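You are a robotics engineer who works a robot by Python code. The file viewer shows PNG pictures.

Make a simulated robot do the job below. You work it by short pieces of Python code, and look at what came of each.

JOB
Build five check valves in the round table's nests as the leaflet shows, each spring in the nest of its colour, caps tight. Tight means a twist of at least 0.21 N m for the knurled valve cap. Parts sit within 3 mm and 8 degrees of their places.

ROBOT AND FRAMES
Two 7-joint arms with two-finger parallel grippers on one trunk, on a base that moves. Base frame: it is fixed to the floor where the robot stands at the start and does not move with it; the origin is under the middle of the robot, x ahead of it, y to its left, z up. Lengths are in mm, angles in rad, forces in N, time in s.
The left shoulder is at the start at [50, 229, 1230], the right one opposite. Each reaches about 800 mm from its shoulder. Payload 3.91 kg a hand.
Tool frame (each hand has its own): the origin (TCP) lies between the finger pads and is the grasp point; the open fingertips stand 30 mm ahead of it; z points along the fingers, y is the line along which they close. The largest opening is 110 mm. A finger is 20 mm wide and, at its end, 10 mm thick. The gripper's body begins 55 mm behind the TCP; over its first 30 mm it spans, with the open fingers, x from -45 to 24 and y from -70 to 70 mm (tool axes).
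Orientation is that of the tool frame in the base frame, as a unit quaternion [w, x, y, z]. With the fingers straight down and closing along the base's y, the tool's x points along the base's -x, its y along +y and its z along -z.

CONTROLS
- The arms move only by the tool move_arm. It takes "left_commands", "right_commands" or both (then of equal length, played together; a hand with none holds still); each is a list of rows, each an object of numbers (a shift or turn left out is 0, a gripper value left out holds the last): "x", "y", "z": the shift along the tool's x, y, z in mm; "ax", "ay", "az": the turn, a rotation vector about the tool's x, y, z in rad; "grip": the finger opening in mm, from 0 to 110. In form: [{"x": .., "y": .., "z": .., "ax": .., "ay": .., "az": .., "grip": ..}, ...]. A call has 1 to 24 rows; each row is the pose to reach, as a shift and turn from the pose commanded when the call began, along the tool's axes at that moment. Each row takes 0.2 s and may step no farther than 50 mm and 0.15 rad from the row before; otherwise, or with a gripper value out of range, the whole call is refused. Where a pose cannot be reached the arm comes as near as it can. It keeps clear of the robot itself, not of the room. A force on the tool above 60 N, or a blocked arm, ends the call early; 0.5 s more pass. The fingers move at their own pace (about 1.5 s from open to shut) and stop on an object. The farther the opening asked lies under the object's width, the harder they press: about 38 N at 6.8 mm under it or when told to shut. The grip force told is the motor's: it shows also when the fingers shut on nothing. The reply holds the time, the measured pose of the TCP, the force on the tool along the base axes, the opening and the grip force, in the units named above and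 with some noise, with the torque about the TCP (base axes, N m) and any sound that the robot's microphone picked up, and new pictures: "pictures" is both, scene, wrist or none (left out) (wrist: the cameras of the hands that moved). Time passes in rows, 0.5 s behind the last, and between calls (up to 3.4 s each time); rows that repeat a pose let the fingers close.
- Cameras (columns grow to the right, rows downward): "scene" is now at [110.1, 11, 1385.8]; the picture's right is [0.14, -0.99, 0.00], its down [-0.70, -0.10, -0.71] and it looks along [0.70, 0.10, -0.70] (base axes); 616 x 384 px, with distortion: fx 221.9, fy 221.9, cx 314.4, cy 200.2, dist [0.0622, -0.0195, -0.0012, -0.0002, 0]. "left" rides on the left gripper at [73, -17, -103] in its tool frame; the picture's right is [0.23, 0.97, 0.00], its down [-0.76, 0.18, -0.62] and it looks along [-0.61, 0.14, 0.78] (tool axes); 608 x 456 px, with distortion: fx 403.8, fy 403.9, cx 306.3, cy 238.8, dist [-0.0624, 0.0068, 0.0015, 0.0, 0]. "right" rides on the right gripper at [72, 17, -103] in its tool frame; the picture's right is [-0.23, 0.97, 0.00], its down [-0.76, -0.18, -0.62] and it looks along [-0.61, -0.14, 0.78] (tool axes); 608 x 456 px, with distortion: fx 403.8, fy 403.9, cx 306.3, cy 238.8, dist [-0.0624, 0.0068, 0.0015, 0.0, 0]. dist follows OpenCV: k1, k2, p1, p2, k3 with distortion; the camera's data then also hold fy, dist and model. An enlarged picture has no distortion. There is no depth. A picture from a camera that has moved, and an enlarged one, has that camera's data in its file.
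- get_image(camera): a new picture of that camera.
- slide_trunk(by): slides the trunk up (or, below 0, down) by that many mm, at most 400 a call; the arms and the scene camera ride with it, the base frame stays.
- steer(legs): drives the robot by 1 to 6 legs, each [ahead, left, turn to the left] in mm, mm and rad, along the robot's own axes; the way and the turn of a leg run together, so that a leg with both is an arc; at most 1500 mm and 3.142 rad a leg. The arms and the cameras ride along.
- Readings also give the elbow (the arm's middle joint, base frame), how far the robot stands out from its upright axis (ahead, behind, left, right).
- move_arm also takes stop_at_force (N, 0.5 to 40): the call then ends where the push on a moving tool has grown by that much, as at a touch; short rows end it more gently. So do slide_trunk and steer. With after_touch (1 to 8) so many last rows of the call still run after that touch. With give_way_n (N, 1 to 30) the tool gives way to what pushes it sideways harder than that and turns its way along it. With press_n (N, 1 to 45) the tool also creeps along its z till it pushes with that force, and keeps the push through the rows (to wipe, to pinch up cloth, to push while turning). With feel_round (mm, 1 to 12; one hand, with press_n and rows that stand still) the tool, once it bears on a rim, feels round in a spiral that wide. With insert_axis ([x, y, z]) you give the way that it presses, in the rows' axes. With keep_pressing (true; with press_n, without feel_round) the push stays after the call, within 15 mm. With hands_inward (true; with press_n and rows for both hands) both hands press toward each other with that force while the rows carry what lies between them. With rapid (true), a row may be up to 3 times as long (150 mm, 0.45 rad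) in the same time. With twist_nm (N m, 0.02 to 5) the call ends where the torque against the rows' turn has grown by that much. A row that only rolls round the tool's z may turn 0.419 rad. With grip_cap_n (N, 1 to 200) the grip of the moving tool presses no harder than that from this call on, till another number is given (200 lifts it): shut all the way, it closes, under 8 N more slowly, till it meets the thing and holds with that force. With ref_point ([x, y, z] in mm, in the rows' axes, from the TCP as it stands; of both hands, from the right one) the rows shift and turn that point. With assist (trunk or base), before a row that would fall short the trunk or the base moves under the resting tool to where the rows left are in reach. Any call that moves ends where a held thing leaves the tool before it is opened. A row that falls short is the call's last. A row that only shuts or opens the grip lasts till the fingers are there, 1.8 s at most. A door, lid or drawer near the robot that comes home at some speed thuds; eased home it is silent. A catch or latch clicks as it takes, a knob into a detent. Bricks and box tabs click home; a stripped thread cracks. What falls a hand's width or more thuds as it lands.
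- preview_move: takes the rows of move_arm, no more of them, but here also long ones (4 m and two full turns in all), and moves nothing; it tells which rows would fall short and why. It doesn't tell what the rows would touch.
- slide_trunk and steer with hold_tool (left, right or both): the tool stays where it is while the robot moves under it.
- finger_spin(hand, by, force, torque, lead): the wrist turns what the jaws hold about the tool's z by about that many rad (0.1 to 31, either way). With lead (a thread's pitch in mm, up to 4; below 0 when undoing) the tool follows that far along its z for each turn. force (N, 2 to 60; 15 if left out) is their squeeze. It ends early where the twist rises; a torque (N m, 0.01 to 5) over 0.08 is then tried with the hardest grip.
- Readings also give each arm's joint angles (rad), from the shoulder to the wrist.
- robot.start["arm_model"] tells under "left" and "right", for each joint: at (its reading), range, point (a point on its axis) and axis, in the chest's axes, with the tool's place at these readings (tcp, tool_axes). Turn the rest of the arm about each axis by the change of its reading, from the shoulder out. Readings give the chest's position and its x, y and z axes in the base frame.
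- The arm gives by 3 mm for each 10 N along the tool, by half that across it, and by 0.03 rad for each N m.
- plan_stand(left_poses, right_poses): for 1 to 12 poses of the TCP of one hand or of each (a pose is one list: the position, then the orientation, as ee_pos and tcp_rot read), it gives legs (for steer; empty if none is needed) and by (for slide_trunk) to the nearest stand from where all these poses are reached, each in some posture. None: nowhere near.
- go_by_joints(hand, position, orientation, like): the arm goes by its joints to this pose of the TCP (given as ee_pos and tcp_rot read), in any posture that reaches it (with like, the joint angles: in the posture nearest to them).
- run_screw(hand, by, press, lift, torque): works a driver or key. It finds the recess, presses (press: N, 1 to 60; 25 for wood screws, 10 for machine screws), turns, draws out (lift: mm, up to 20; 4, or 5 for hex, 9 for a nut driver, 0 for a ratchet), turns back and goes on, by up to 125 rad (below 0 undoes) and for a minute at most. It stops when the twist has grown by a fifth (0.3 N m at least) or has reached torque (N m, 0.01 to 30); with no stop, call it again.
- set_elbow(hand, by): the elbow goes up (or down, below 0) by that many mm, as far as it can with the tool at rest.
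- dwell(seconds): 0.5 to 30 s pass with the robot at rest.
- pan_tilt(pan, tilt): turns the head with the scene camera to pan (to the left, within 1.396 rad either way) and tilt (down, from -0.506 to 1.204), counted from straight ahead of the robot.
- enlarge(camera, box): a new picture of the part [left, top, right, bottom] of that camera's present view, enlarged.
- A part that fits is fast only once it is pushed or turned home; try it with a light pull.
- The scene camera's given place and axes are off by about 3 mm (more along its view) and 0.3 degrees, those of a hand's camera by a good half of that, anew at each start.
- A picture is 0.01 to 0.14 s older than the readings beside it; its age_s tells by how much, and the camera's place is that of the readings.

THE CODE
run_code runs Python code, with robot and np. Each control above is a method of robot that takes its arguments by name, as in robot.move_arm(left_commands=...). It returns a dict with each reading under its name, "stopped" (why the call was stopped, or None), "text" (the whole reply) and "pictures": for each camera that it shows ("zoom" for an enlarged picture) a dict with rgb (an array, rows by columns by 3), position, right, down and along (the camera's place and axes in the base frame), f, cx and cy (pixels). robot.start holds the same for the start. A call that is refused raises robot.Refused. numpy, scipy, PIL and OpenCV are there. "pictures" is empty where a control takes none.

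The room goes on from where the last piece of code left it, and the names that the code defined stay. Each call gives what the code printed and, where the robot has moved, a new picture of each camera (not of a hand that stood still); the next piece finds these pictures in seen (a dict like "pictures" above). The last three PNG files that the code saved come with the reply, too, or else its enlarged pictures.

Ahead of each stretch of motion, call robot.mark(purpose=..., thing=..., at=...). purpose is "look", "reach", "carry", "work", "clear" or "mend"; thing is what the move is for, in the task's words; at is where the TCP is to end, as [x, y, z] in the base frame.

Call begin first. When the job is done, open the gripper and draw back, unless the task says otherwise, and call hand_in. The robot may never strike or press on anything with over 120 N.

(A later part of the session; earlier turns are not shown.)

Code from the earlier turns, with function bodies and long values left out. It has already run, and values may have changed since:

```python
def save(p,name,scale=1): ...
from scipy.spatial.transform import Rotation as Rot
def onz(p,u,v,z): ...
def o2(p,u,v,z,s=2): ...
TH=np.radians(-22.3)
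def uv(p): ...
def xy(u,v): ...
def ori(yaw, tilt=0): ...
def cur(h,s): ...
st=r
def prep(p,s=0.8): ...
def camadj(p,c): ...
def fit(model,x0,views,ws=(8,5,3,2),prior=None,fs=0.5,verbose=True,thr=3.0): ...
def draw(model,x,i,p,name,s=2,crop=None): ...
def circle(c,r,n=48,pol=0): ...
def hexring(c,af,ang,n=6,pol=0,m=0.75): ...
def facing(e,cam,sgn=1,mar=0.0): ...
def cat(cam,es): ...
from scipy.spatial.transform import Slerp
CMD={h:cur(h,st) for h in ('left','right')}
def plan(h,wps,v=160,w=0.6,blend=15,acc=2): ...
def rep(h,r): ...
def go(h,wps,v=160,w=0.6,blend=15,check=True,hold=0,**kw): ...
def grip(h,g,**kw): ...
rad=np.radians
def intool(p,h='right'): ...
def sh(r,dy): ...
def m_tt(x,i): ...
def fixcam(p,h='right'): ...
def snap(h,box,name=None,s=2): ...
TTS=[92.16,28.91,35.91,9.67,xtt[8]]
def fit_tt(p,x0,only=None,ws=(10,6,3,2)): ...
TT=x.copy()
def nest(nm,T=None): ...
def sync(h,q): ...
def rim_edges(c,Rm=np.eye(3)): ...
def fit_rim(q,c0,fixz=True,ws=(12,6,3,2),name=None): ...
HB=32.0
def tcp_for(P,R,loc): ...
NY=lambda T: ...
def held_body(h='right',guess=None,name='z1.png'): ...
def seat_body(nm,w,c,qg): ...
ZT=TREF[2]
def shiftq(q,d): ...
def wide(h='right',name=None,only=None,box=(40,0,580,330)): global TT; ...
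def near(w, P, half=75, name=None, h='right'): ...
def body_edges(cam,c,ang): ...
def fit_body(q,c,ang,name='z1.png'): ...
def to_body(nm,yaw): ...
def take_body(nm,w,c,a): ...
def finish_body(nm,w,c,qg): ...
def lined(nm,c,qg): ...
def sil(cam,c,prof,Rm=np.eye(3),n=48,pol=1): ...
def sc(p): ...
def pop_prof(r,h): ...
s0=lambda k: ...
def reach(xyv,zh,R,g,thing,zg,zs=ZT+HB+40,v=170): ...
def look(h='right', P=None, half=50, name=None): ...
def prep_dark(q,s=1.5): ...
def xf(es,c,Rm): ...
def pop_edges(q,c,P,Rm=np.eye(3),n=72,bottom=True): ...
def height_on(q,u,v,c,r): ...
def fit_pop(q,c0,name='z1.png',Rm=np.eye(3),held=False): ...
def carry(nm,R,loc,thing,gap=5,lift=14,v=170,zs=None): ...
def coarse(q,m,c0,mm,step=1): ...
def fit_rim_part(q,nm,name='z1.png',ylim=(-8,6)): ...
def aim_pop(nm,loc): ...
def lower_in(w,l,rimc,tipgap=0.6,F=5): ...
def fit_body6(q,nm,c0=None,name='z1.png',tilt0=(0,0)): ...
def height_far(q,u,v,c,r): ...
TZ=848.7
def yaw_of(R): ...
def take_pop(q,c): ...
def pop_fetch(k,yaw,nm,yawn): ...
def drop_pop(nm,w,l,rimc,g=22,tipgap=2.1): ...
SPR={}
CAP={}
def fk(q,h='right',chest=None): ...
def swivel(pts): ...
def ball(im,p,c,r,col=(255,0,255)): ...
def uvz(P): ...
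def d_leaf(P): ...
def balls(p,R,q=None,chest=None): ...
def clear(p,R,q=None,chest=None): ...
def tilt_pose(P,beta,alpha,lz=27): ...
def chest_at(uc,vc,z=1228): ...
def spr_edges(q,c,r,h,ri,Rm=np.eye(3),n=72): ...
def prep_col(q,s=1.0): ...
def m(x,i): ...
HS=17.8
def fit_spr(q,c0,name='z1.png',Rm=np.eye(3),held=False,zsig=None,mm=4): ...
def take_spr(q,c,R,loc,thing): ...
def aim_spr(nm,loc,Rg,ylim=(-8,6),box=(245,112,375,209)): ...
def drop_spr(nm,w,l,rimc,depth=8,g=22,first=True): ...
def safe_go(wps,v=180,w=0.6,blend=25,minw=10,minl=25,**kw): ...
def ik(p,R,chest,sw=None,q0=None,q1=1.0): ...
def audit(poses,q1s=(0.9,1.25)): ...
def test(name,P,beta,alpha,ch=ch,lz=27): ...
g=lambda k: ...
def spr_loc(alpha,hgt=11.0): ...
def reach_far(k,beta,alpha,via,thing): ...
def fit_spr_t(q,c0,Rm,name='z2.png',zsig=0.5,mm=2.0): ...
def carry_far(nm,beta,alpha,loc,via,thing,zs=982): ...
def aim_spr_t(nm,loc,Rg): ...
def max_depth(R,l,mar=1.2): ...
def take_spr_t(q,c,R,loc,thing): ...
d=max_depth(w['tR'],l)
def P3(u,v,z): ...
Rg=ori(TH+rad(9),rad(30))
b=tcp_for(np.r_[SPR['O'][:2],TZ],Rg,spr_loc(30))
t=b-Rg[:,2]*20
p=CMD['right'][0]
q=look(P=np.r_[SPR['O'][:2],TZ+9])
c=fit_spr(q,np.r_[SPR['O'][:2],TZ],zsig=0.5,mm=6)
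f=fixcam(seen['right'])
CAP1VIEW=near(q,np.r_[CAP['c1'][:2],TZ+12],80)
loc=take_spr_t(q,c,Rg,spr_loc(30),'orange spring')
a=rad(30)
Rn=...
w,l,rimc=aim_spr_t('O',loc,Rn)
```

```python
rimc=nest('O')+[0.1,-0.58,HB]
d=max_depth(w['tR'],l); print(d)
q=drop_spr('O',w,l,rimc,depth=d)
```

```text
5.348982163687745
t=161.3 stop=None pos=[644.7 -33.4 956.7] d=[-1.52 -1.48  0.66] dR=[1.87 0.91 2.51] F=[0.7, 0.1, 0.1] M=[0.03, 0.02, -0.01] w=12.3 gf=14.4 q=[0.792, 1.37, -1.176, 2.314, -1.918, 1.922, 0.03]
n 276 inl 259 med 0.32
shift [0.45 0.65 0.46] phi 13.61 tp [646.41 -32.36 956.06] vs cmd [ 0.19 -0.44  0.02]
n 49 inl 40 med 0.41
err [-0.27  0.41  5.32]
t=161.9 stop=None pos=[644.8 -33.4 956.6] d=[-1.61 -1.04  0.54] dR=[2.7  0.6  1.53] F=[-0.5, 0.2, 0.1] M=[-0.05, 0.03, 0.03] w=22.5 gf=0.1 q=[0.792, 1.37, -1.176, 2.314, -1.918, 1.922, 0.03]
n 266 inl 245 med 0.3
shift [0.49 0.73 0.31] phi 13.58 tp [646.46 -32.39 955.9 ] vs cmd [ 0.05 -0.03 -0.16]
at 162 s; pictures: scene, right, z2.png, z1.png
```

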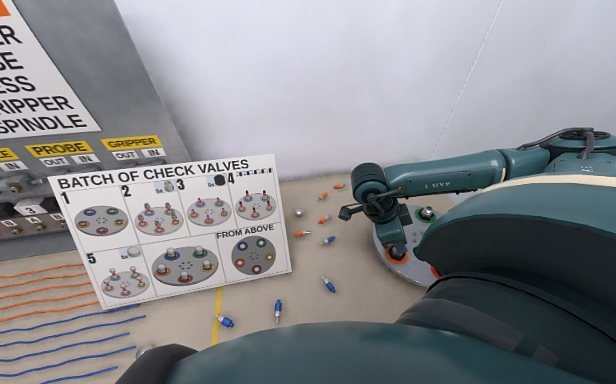

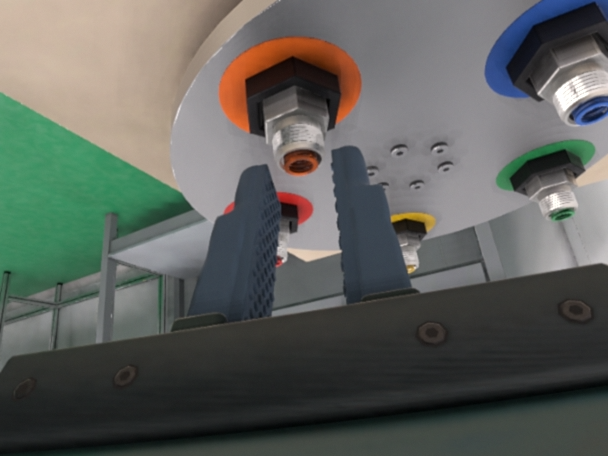

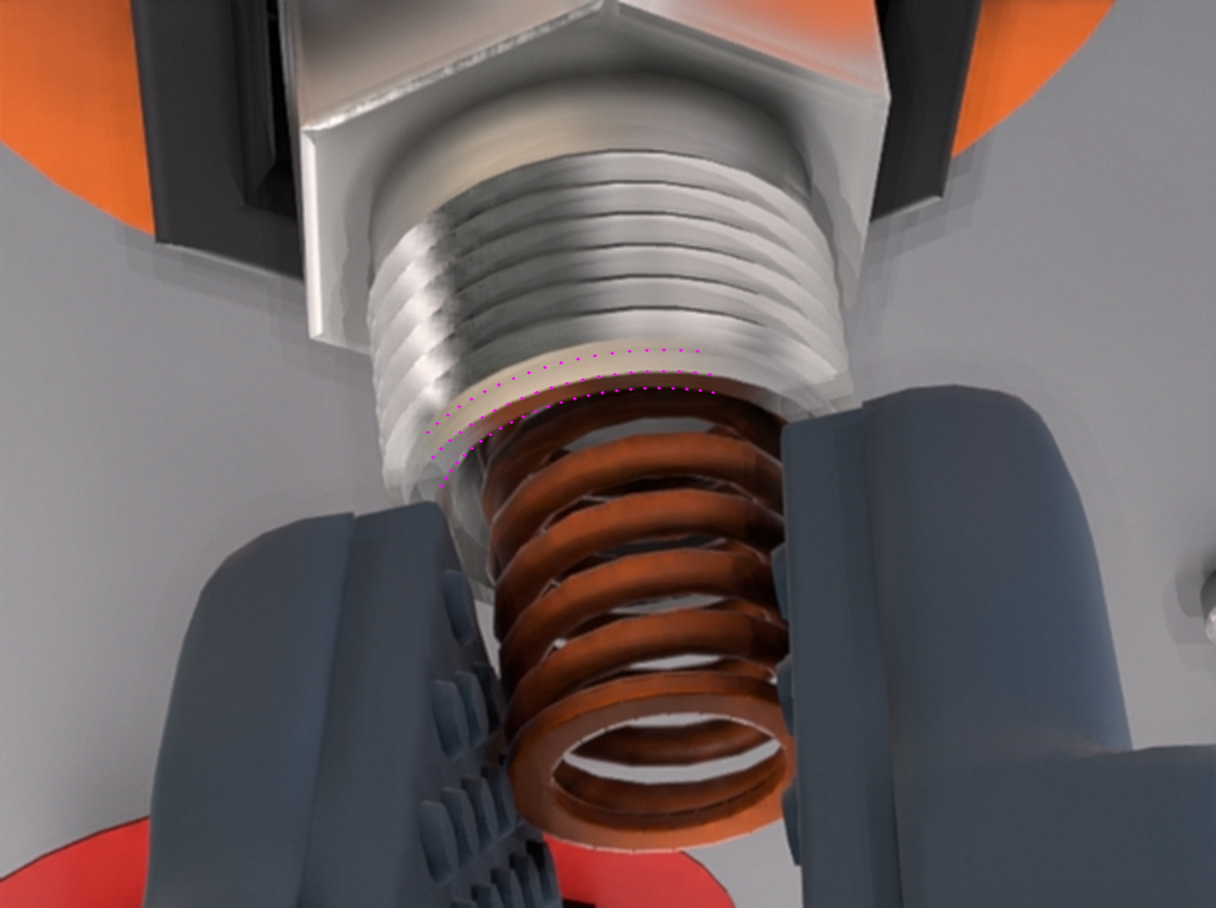

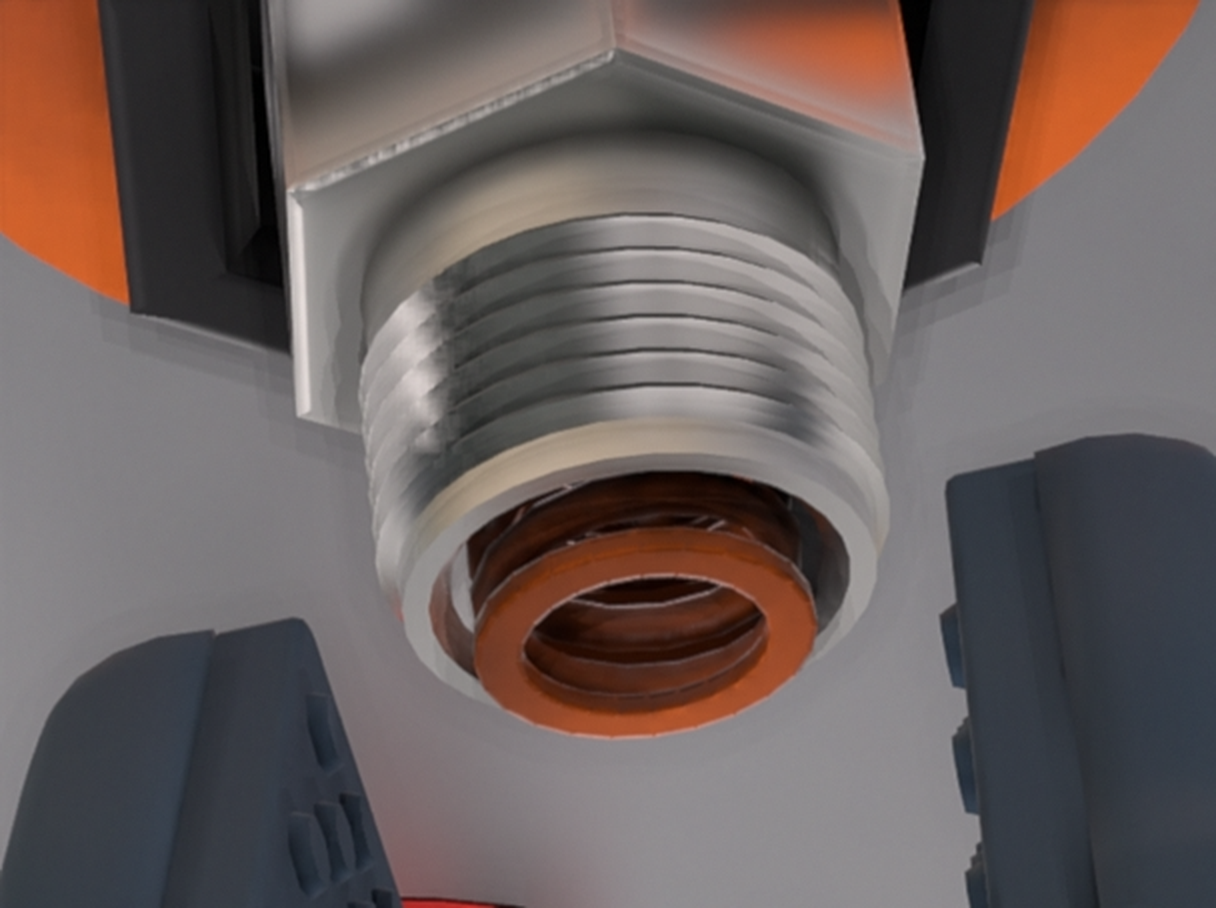

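```python
p=CMD['right'][0]; Rg=ori(rad(-40)); cc=np.r_[CAP['c3'][:2]+[2,-1],TZ]; t=cc+[0,0,20+12+31]
robot.mark(purpose='reach',thing='valve cap',at=list(cc+[0,0,34]))
safe_go([(p+[0,0,20],None,None,80),(np.array([800,-115,976.]),ori(rad(-62),rad(8)),36),(t+[0,0,18],Rg),(t,None,None,70)],v=190,w=0.68)
q=look(P=cc+[0,0,10],half=65,name='z1.png')
```

```text
audit n=16 wall=85 leaf=113@0 ikerr=0.0 J4 1.33..2.33 J5 -1.96 J6 1.42..1.94 J7 -2.33..0.04 end [ 0.9   1.17 -1.04  1.33 -1.79  1.42 -2.33] -4
audit n=16 wall=85 leaf=113@0 ikerr=0.0 J4 1.33..2.33 J5 -1.93 J6 1.28..1.88 J7 -2.31..0.06 end [ 1.25  1.2  -1.55  1.33 -1.62  1.28 -2.31] 9
t=165.5 stop=None pos=[ 864.4 -150.2  912.5] d=[ 0.86 -1.11  0.8 ] dR=[ 3.76 -1.37  6.57] F=[0.3, 0.2, 0.5] M=[-0.01, 0.0, -0.02] w=36.1 gf=0.0 q=[0.976, 1.183, -1.15, 1.332, -1.744, 1.386, -2.332]
at 166 s; pictures: scene, right, z1.png
```

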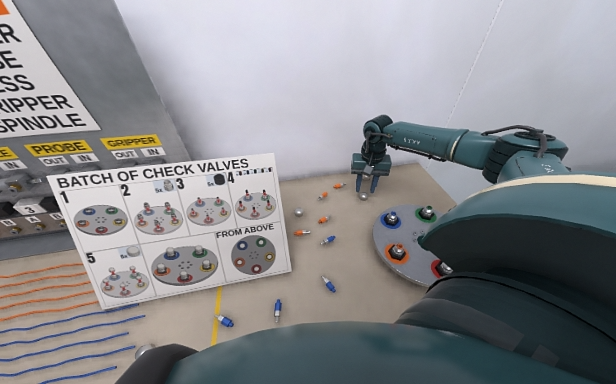

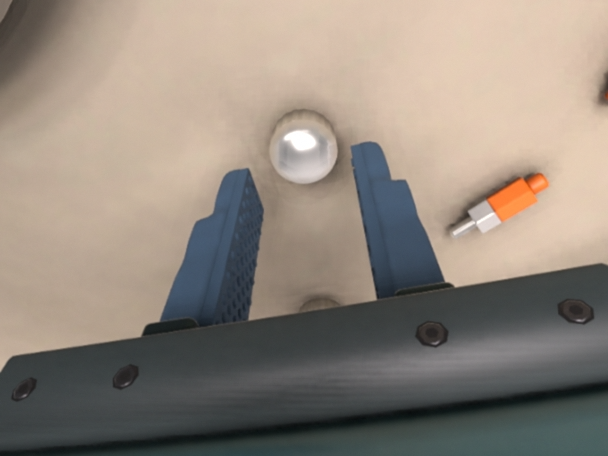

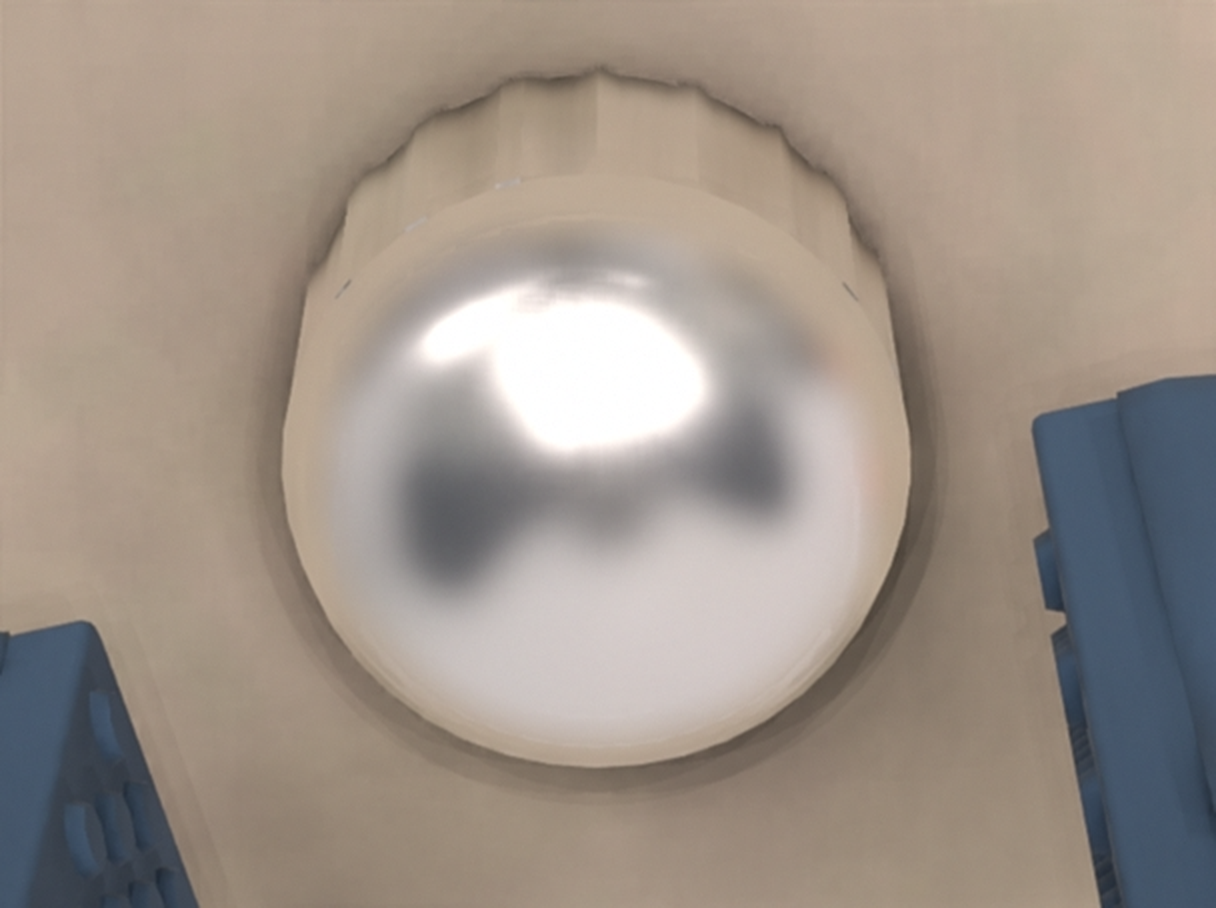

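```python
def cap_prof(r,z1,H,rb=None):
    a=np.linspace(0,np.pi/2,7)[:-1]; return [((rb or r),0.0)]+[(r*np.cos(t),z1+(H-z1)*np.sin(t)) for t in a]
def cap_edges(q,c,P,Rm=np.eye(3)):
    r,z1,H,rb=P; ax=Rm[:,2]; v=q['position']-(c+ax*z1); 
    # bottom arc on the near side; dome outline as an ellipsoid's contour; the two sides
    e0=facing(xf([circle([0,0,0],rb,90,0)],c,Rm)[0],q,1,0.05)
    S_=np.array([r,r,H-z1]); vl=(Rm.T@v)/S_; L=np.linalg.norm(vl); n=vl/L; a=np.cross(n,[0,0,1.]); a/=np.linalg.norm(a); b=np.cross(n,a)
    t=np.arange(90)*2*np.pi/90; U=n/L+np.sqrt(1-1/L**2)*(np.cos(t)[:,None]*a+np.sin(t)[:,None]*b); T=(-np.sin(t)[:,None]*a+np.cos(t)[:,None]*b)*S_
    e1=[(U*S_+[0,0,z1])@Rm.T+c,(T/np.linalg.norm(T,axis=1)[:,None])@Rm.T,(U/S_*r)@Rm.T,np.zeros(90),U[:,2]>0.03]
    d=v-ax*(v@ax); L=np.linalg.norm(d); d/=L; s=np.cross(ax,d); k=min(r/L,.99); es=[e0,e1]
    for sg in (-1,1):
        o=sg*s*np.sqrt(1-k*k)+d*k; zs=np.linspace(1,z1-1,8); es.append([c+o*(r+rb)/2+zs[:,None]*ax,np.tile(ax,(8,1)),np.tile(o,(8,1)),np.zeros(8),np.ones(8,bool)])
    return es
print(np.linalg.norm(o2(q,282,460,TZ+10)-o2(q,911,460,TZ+10)))
c0=o2(q,597,460,TZ+11); print(c0)
def m(x,i): return cat(q,cap_edges(q,np.r_[x[:2],TZ],x[2:6]))
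x=fit(m,[c0[0],c0[1],14,10.5,18,14],[q],ws=(14,8,4,3),thr=1.0,prior=lambda y:np.array([(y[3]-10.5)/1,(y[5]-y[2])/0.3])); print(x); draw(m,x,0,q,'z1.png')
save(CAP1VIEW,'z2.png',2)
ps=snap('scene',[345,180,381,208],'z3.png')
```

```text
28.56270249515504
[ 862.87 -149.08  859.7 ]
n 84 inl 80 med 0.24
[ 863.08 -149.43   14.14   11.01   21.95   13.96]
at 166 s; pictures: z1.png, z2.png, z3.png
```

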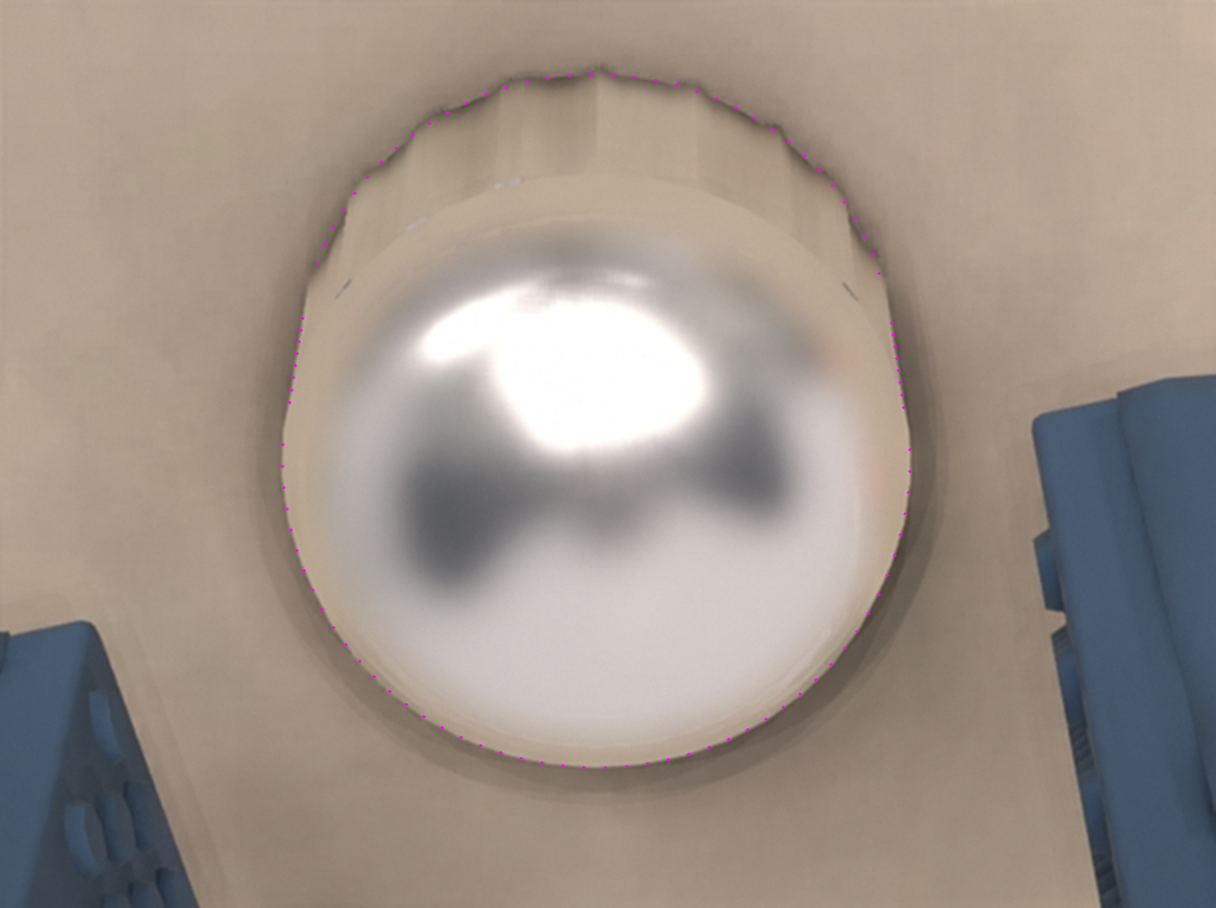

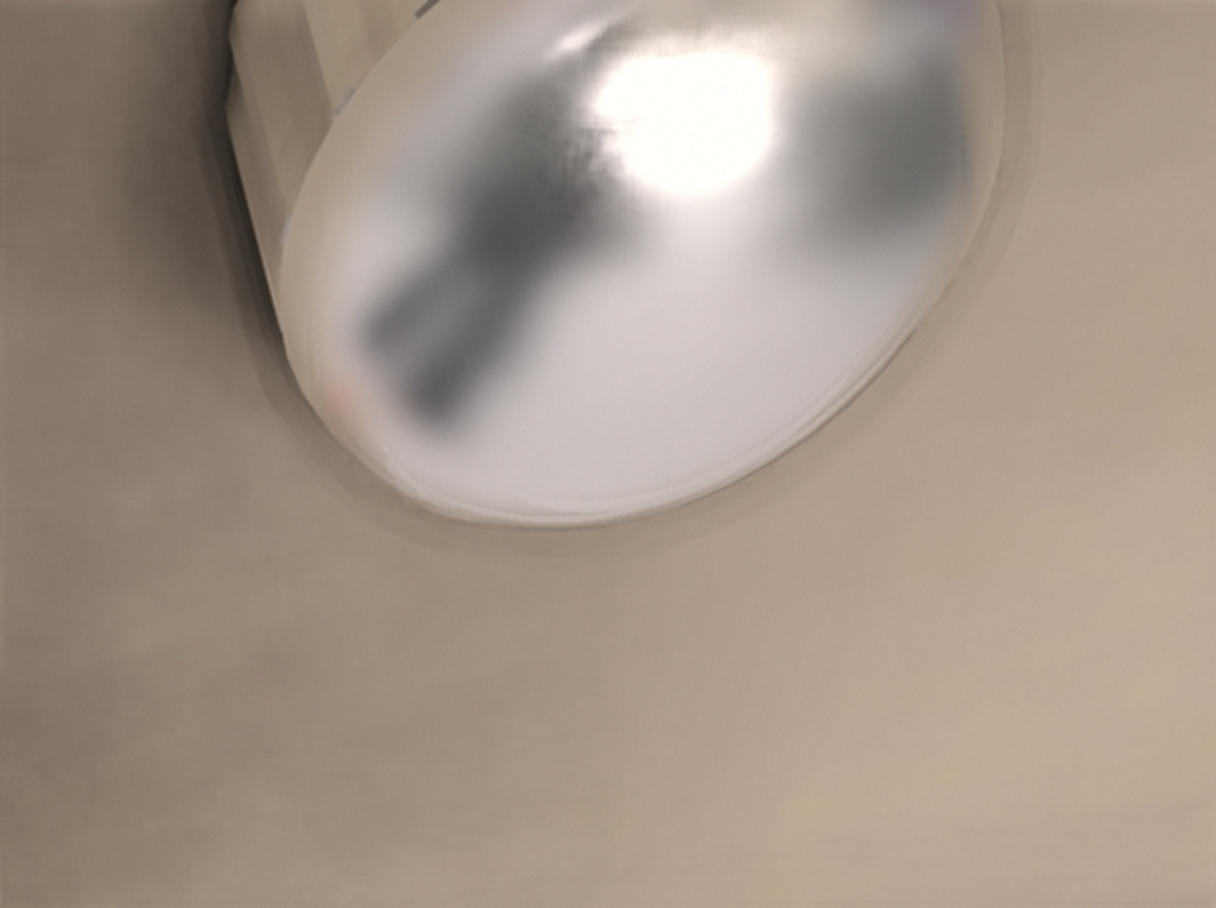

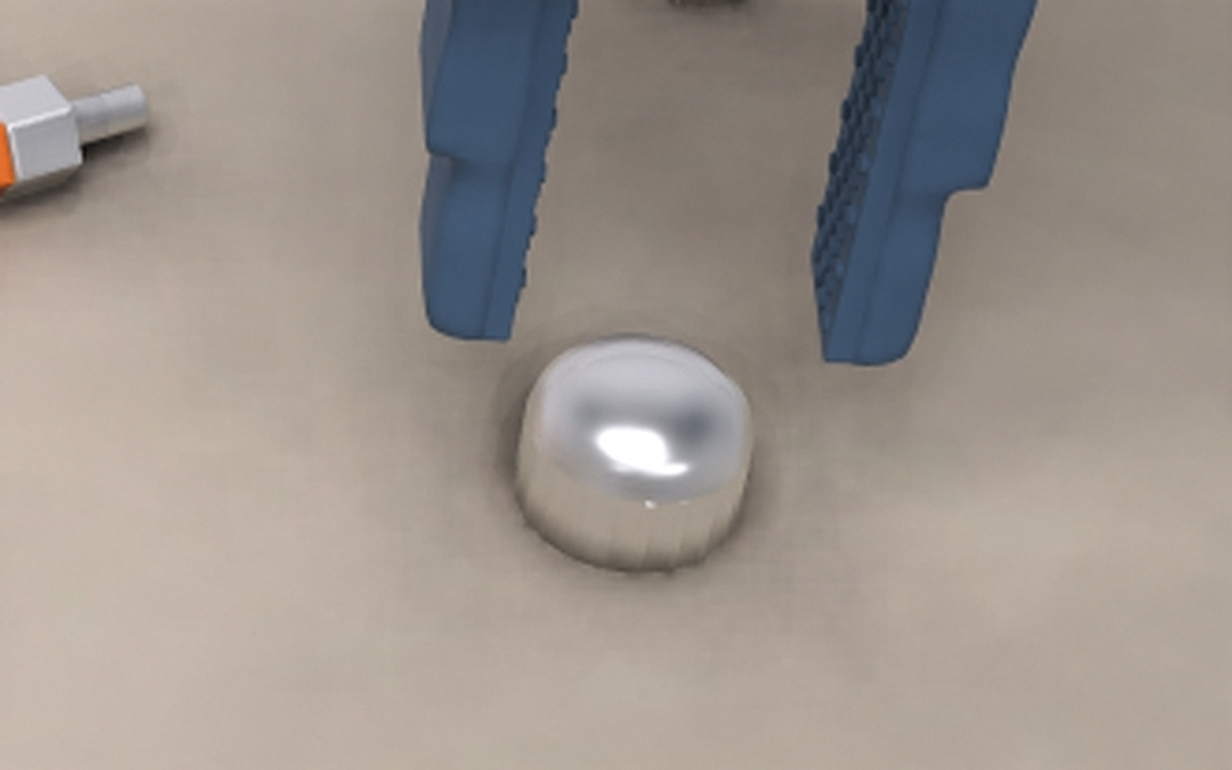

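```python
CP=[14.14,11.0,21.95,13.96]
def fit_cap(q,c0,name='z1.png',Rm=np.eye(3),held=False,zsig=0.3,mm=4,P=None):
    q=dict(q); q.pop('_g',None); prep(q,1.2)
    def m(x,i):
        es=cap_edges(q,x[:3],P or CP,Rm)
        if held:
            es=es[:2]
            for e in es: y=(e[0]-x[:3])@q['tR'][:,1]; e[4]=e[4]&(y<10.5)&(y>-10.5)
        return cat(q,es)
    c1=coarse(q,m,np.array(c0,float),mm,2)
    x=fit(m,c1,[q],ws=(6,4,3),thr=1.0,prior=lambda y:np.array([(y[2]-c0[2])/zsig])); draw(m,x,0,q,name); return x
def take_cap(q,c,R,loc):
    sync('right',q); b=tcp_for(c,R,loc)
    robot.mark(purpose='reach',thing='valve cap',at=list(b))
    r=go('right',[(b-R[:,2]*18,R),(b,)],v=25,blend=3,stop_at_force=6); assert not r['stopped']
    r=grip('right',23); assert 25.5<r['right_grip_width']<29
    qh=snap('right',[235,122,375,227]); chh=fit_cap(qh,qh['tp']+qh['tR']@loc,'z3.png',qh['tR']@R.T,True,mm=2); l=qh['tR'].T@(chh-qh['tp']); print('in tool',l)
    assert np.linalg.norm(l-loc)<2.5
    return l
c=np.r_[x[:2],TZ]; CL=np.array([0,-0.12,33.7])
loc=take_cap(q,c,Rg,CL)
```

```text
t=167.6 stop=None pos=[ 862.  -148.7  881.7] d=[-1.15  0.63 -0.7 ] dR=[-5.64  2.05 -4.19] F=[-0.1, -0.7, -0.3] M=[-0.02, 0.0, 0.05] w=36.1 gf=0.0 q=[0.932, 1.157, -1.168, 1.297, -1.763, 1.326, -2.323]
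t=168.3 stop=None pos=[ 862.  -148.8  881.8] d=[-1.15  0.53 -0.6 ] dR=[-5.64  2.05 -4.19] F=[0.2, 0.5, 0.8] M=[0.03, 0.01, -0.01] w=26.6 gf=18.7 q=[0.932, 1.157, -1.168, 1.297, -1.763, 1.326, -2.323]
n 26 inl 26 med 0.3
in tool [-1.14 -0.09 33.77]
at 168 s; pictures: scene, right, z3.png
```

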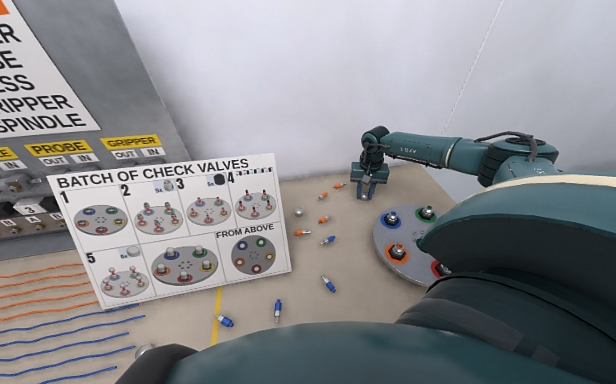

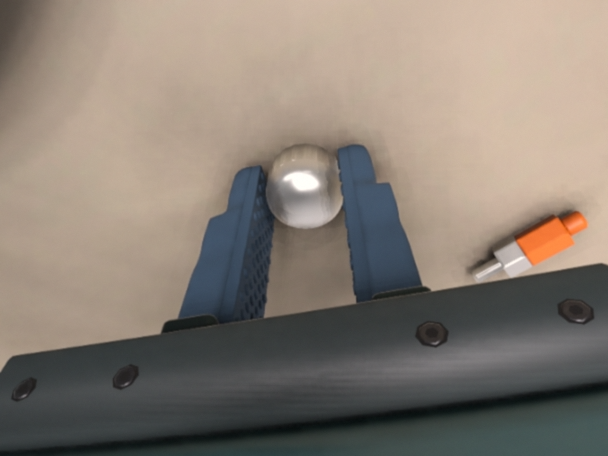

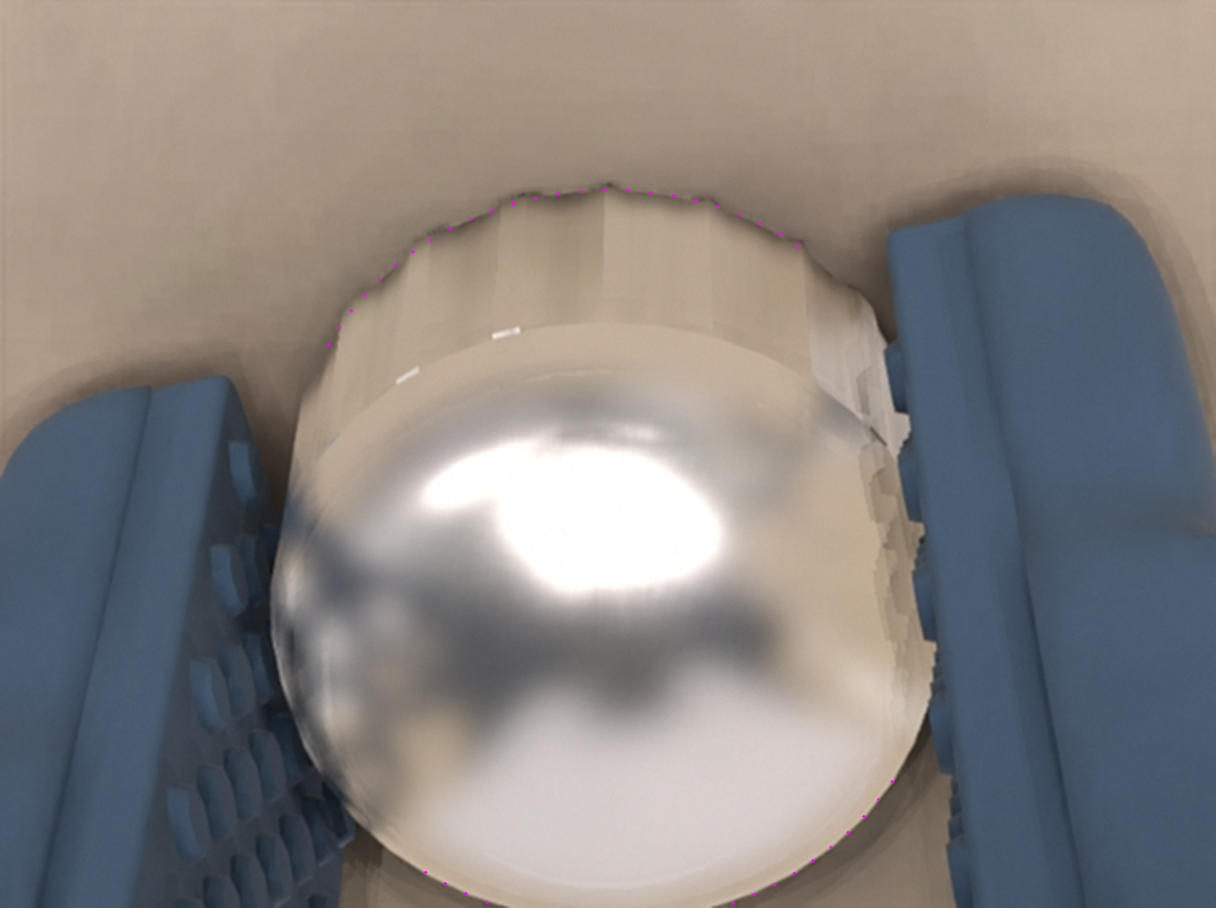

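```python
def carry_cap(nm,Rn,loc,via,zs=978,first=None):
    hov=tcp_for(nest(nm)+[0,0,HB+6],Rn,loc); p,R=CMD['right']
    robot.mark(purpose='carry',thing='valve cap onto its valve',at=list(hov-[0,0,10]))
    safe_go([(p+([0,0,28] if first is None else first),None,None,80)]+via+[(np.r_[hov[:2],zs],Rn),(hov,None,None,50)],v=190)
def aim_cap(nm,loc,Rg,P=None):
    w=wide(); q=shiftq(snap('right',(220,100,400,235)),w['d']); n=nest(nm)
    q2=dict(q)
    def m(x,i):
        e=facing(hexring(np.array([x[0],x[1],ZT+18.0]),24.0,TT[3]+TTS[4]+x[2],12,0),q2,1,0.05)
        a=circle([x[0],x[1],ZT+22.0],10.0,72,0); facing(a,q2,1,0.25); 
        cc=q['tp']+q['tR']@loc
        for ee in (e,a):
            d=ee[0]-q['position']; X=q['position']+d*((cc[2]-q['position'][2])/d[:,2])[:,None]; ee[4]&=np.hypot(*(X-cc)[:,:2].T)>14.8
        return cat(q2,[e])
    x=fit(m,[n[0],n[1],0],[q2],ws=(5,3,2),thr=1.5,prior=lambda y:np.array([(y[0]-n[0])/1,(y[1]-n[1])/1,y[2]/0.03])); draw(m,x,0,q2,'z1.png')
    c=fit_cap(q,q['tp']+q['tR']@loc,'z2.png',q['tR']@Rg.T,True,mm=1.2,P=P); l=q['tR'].T@(c-q['tp']); rimc=np.r_[x[:2],ZT+HB]
    print('body-nest',rimc-n,np.degrees(x[2]).round(1),'in tool',l,'err',rimc-c); return w,l,rimc
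Rn=ori(rad(-32))
carry_cap('Y',Rn,loc,[(np.array([790,-165,975.]),ori(rad(-37)))])
w,l,rimc=aim_cap('Y',loc,Rn)
```

```text
audit n=13 wall=85 leaf=217@1 ikerr=0.0 J4 1.30..2.07 J5 -1.78 J6 0.94..1.43 J7 -2.71..-2.32 end [ 0.9   2.17 -1.52  2.06 -1.47  0.94 -2.71] 34
audit n=13 wall=85 leaf=217@1 ikerr=0.0 J4 1.30..2.07 J5 -1.63 J6 1.15..1.38 J7 -2.70..-2.31 end [ 1.25  2.17 -1.69  2.06 -1.59  1.15 -2.7 ] 21
t=171.3 stop=None pos=[ 569.  -201.9  962.9] d=[-1.23  1.58  0.33] dR=[ -0.82   4.4  -11.  ] F=[0.6, 1.2, -1.8] M=[-0.03, -0.01, -0.01] w=26.6 gf=18.0 q=[0.871, 2.171, -1.515, 2.068, -1.464, 0.929, -2.7]
n 102 inl 101 med 0.12
shift [-0.15 -0.59 -0.37] phi 13.68 tp [ 568.93 -202.4   963.07] vs cmd [-1.3   1.09  0.5 ]
n 35 inl 35 med 0.07
n 42 inl 36 med 0.45
body-nest [ 0.21  0.3  32.  ] -0.6 in tool [-1.16 -0.4  34.18] err [ 1.89 -0.6  -6.09]
at 171 s; pictures: scene, right, z1.png, z2.png
```

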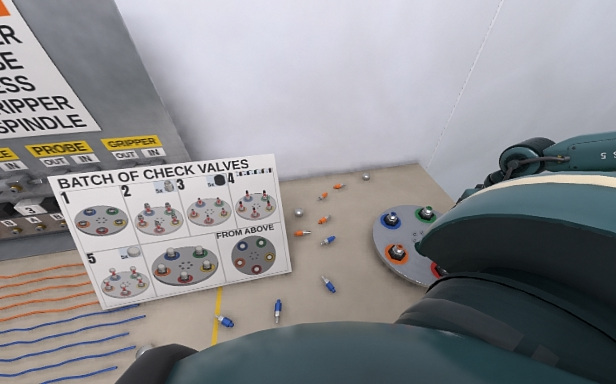

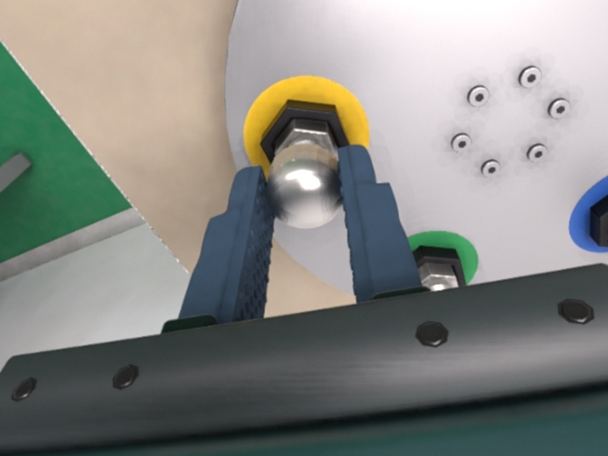

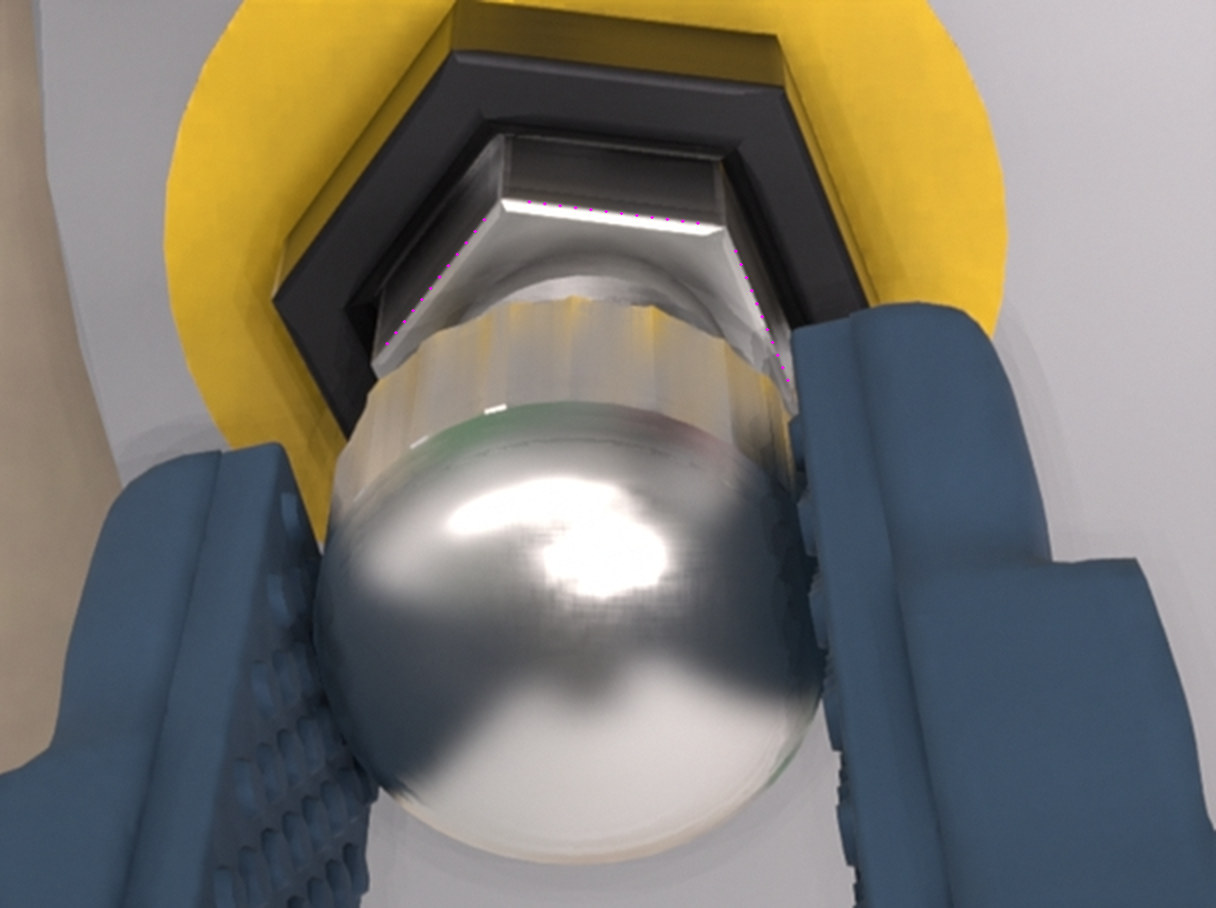

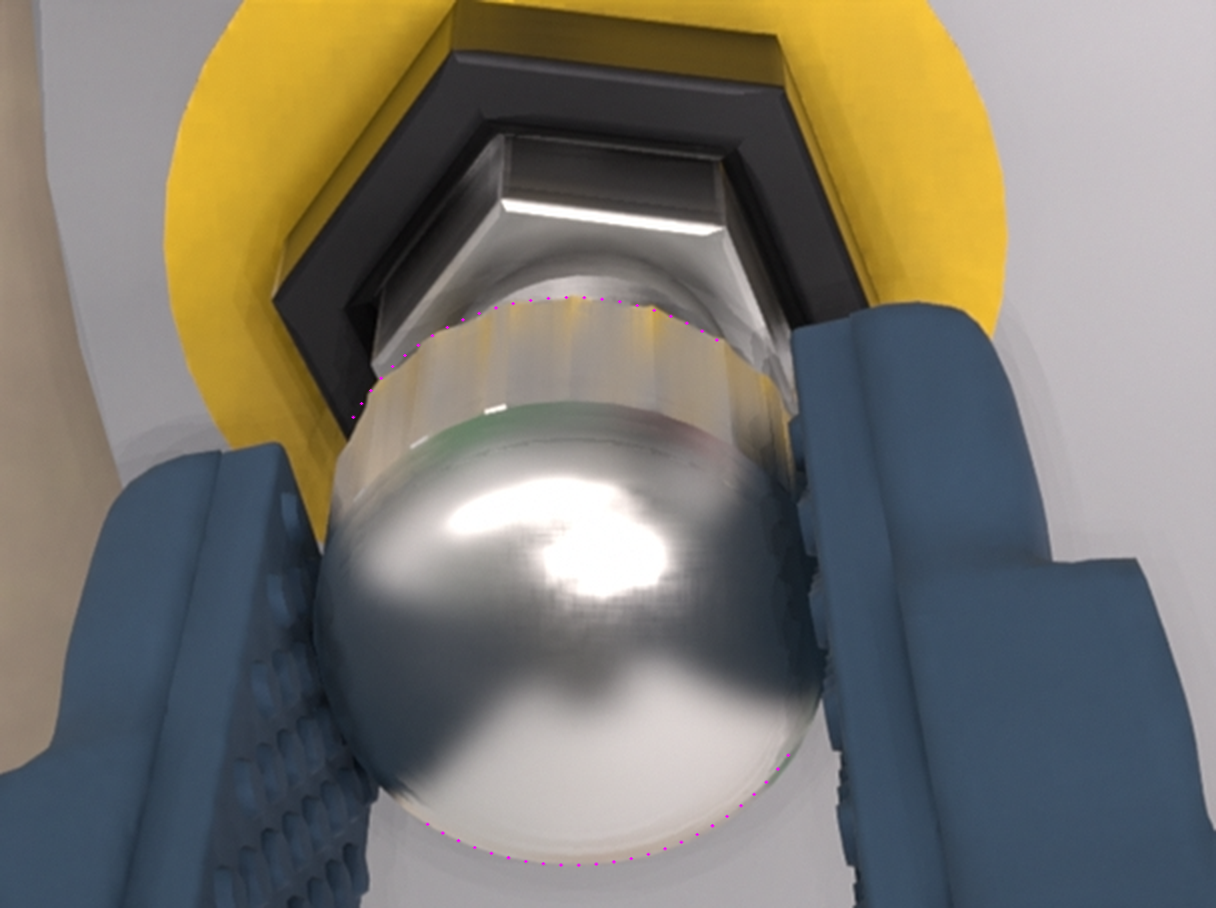

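```python
def set_cap(nm,w,l,rimc,Rn,deep=13):
    CMD['right']=(w['tp'].copy(),Slerp([0,1],Rot.from_matrix([CMD['right'][1],w['tR']]))(0.5).as_matrix()); e=tcp_for(rimc,Rn,l)
    r=go('right',[(e+[0,0,3],Rn,None,10),(e-[0,0,deep],None,None,10)],blend=0,stop_at_force=5)
    w=wide(); err=rimc-(w['tp']+w['tR']@l); print('cap below rim',err); return r,w,err
l=np.array([-1.15,-0.2,33.9]); rimc=nest('Y')+[0.35,0.25,HB]
r,w,err=set_cap('Y',w,l,rimc,Rn)
w,l2,rimc2=aim_cap('Y',l,Rn); print(r['text'])
```

```text
t=173.8 stop=stopped in row 10 (right hand): the force on the tool changed by as much as was asked; the commanded pose now lies on the row's line, as far along as the tool got pos=[ 570.4 -203.   950.2] d=[0. 0. 0.] dR=[0. 0. 0.] F=[-0.6, -0.4, 0.9] M=[0.01, -0.02, 0.01] w=26.6 gf=18.2 q=[0.86, 2.138, -1.539, 2.051, -1.485, 0.897, -2.693]
n 80 inl 80 med 0.14
shift [ 0.23 -0.88 -0.28] phi 13.55 tp [ 570.97 -203.52  950.3 ] vs cmd [ 0.57 -0.52  0.1 ]
cap below rim [-0.05  0.32  6.4 ]
n 81 inl 81 med 0.13
shift [ 0.24 -0.88 -0.33] phi 13.56 tp [ 570.99 -203.52  950.26] vs cmd [ 0.59 -0.52  0.06]
n 18 inl 18 med 0.06
n 39 inl 32 med 0.42
body-nest [ 0.17  0.3  32.  ] -0.6 in tool [-1.16 -0.4  34.19] err [-0.3   0.66  6.73]
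t: 173.8
left_ee_pos: [640.2, 768.4, 1133.1]
left_tcp_rot: [0.0, -0.216, 0.976, -0.001]
left_ft_force: [-1.4, -0.3, 0.3]
left_wrist_torque: [-0.01, 0.01, 0.0]
left_grip_width: 110.3
left_gripper_force: 0.1
left_joint angles: [1.777, 1.878, -1.361, 2.299, -1.337, 1.911, -2.25]
left_elbow: [379.6, 873.9, 1216.6]
right_ee_pos: [570.4, -203.0, 950.2]
right_tcp_rot: [-0.002, 0.276, 0.961, -0.001]
right_ft_force: [-0.6, -0.4, 0.9]
right_wrist_torque: [0.01, -0.02, 0.01]
right_grip_width: 26.6
right_gripper_force: 18.2
right_joint angles: [0.86, 2.138, -1.539, 2.051, -1.485, 0.897, -2.693]
right_elbow: [339.4, -159.8, 1327.5]
right joints allow a turn about the tool's z of: [5.76, -0.175]
trunk travel left (down, up): [-450.0, 53.0]
robot x, y, heading: [401.6, 346.2, 0.003]
stands out: [295.0, 295.0, 591.0, 608.0]
chest position: [403.3, 343.3, 1229.1]
chest axes: [[1.0, 0.0009, 0.0], [-0.0009, 1.0, -0.0001], [0.0, 0.0001, 1.0]]
head pan, tilt: [-0.599, 0.78]
stopped in row 10 (right hand): the force on the tool changed by as much as was asked; the commanded pose now lies on the row's line, as far along as the tool got
at 174 s; pictures: scene, right, z1.png, z2.png
```

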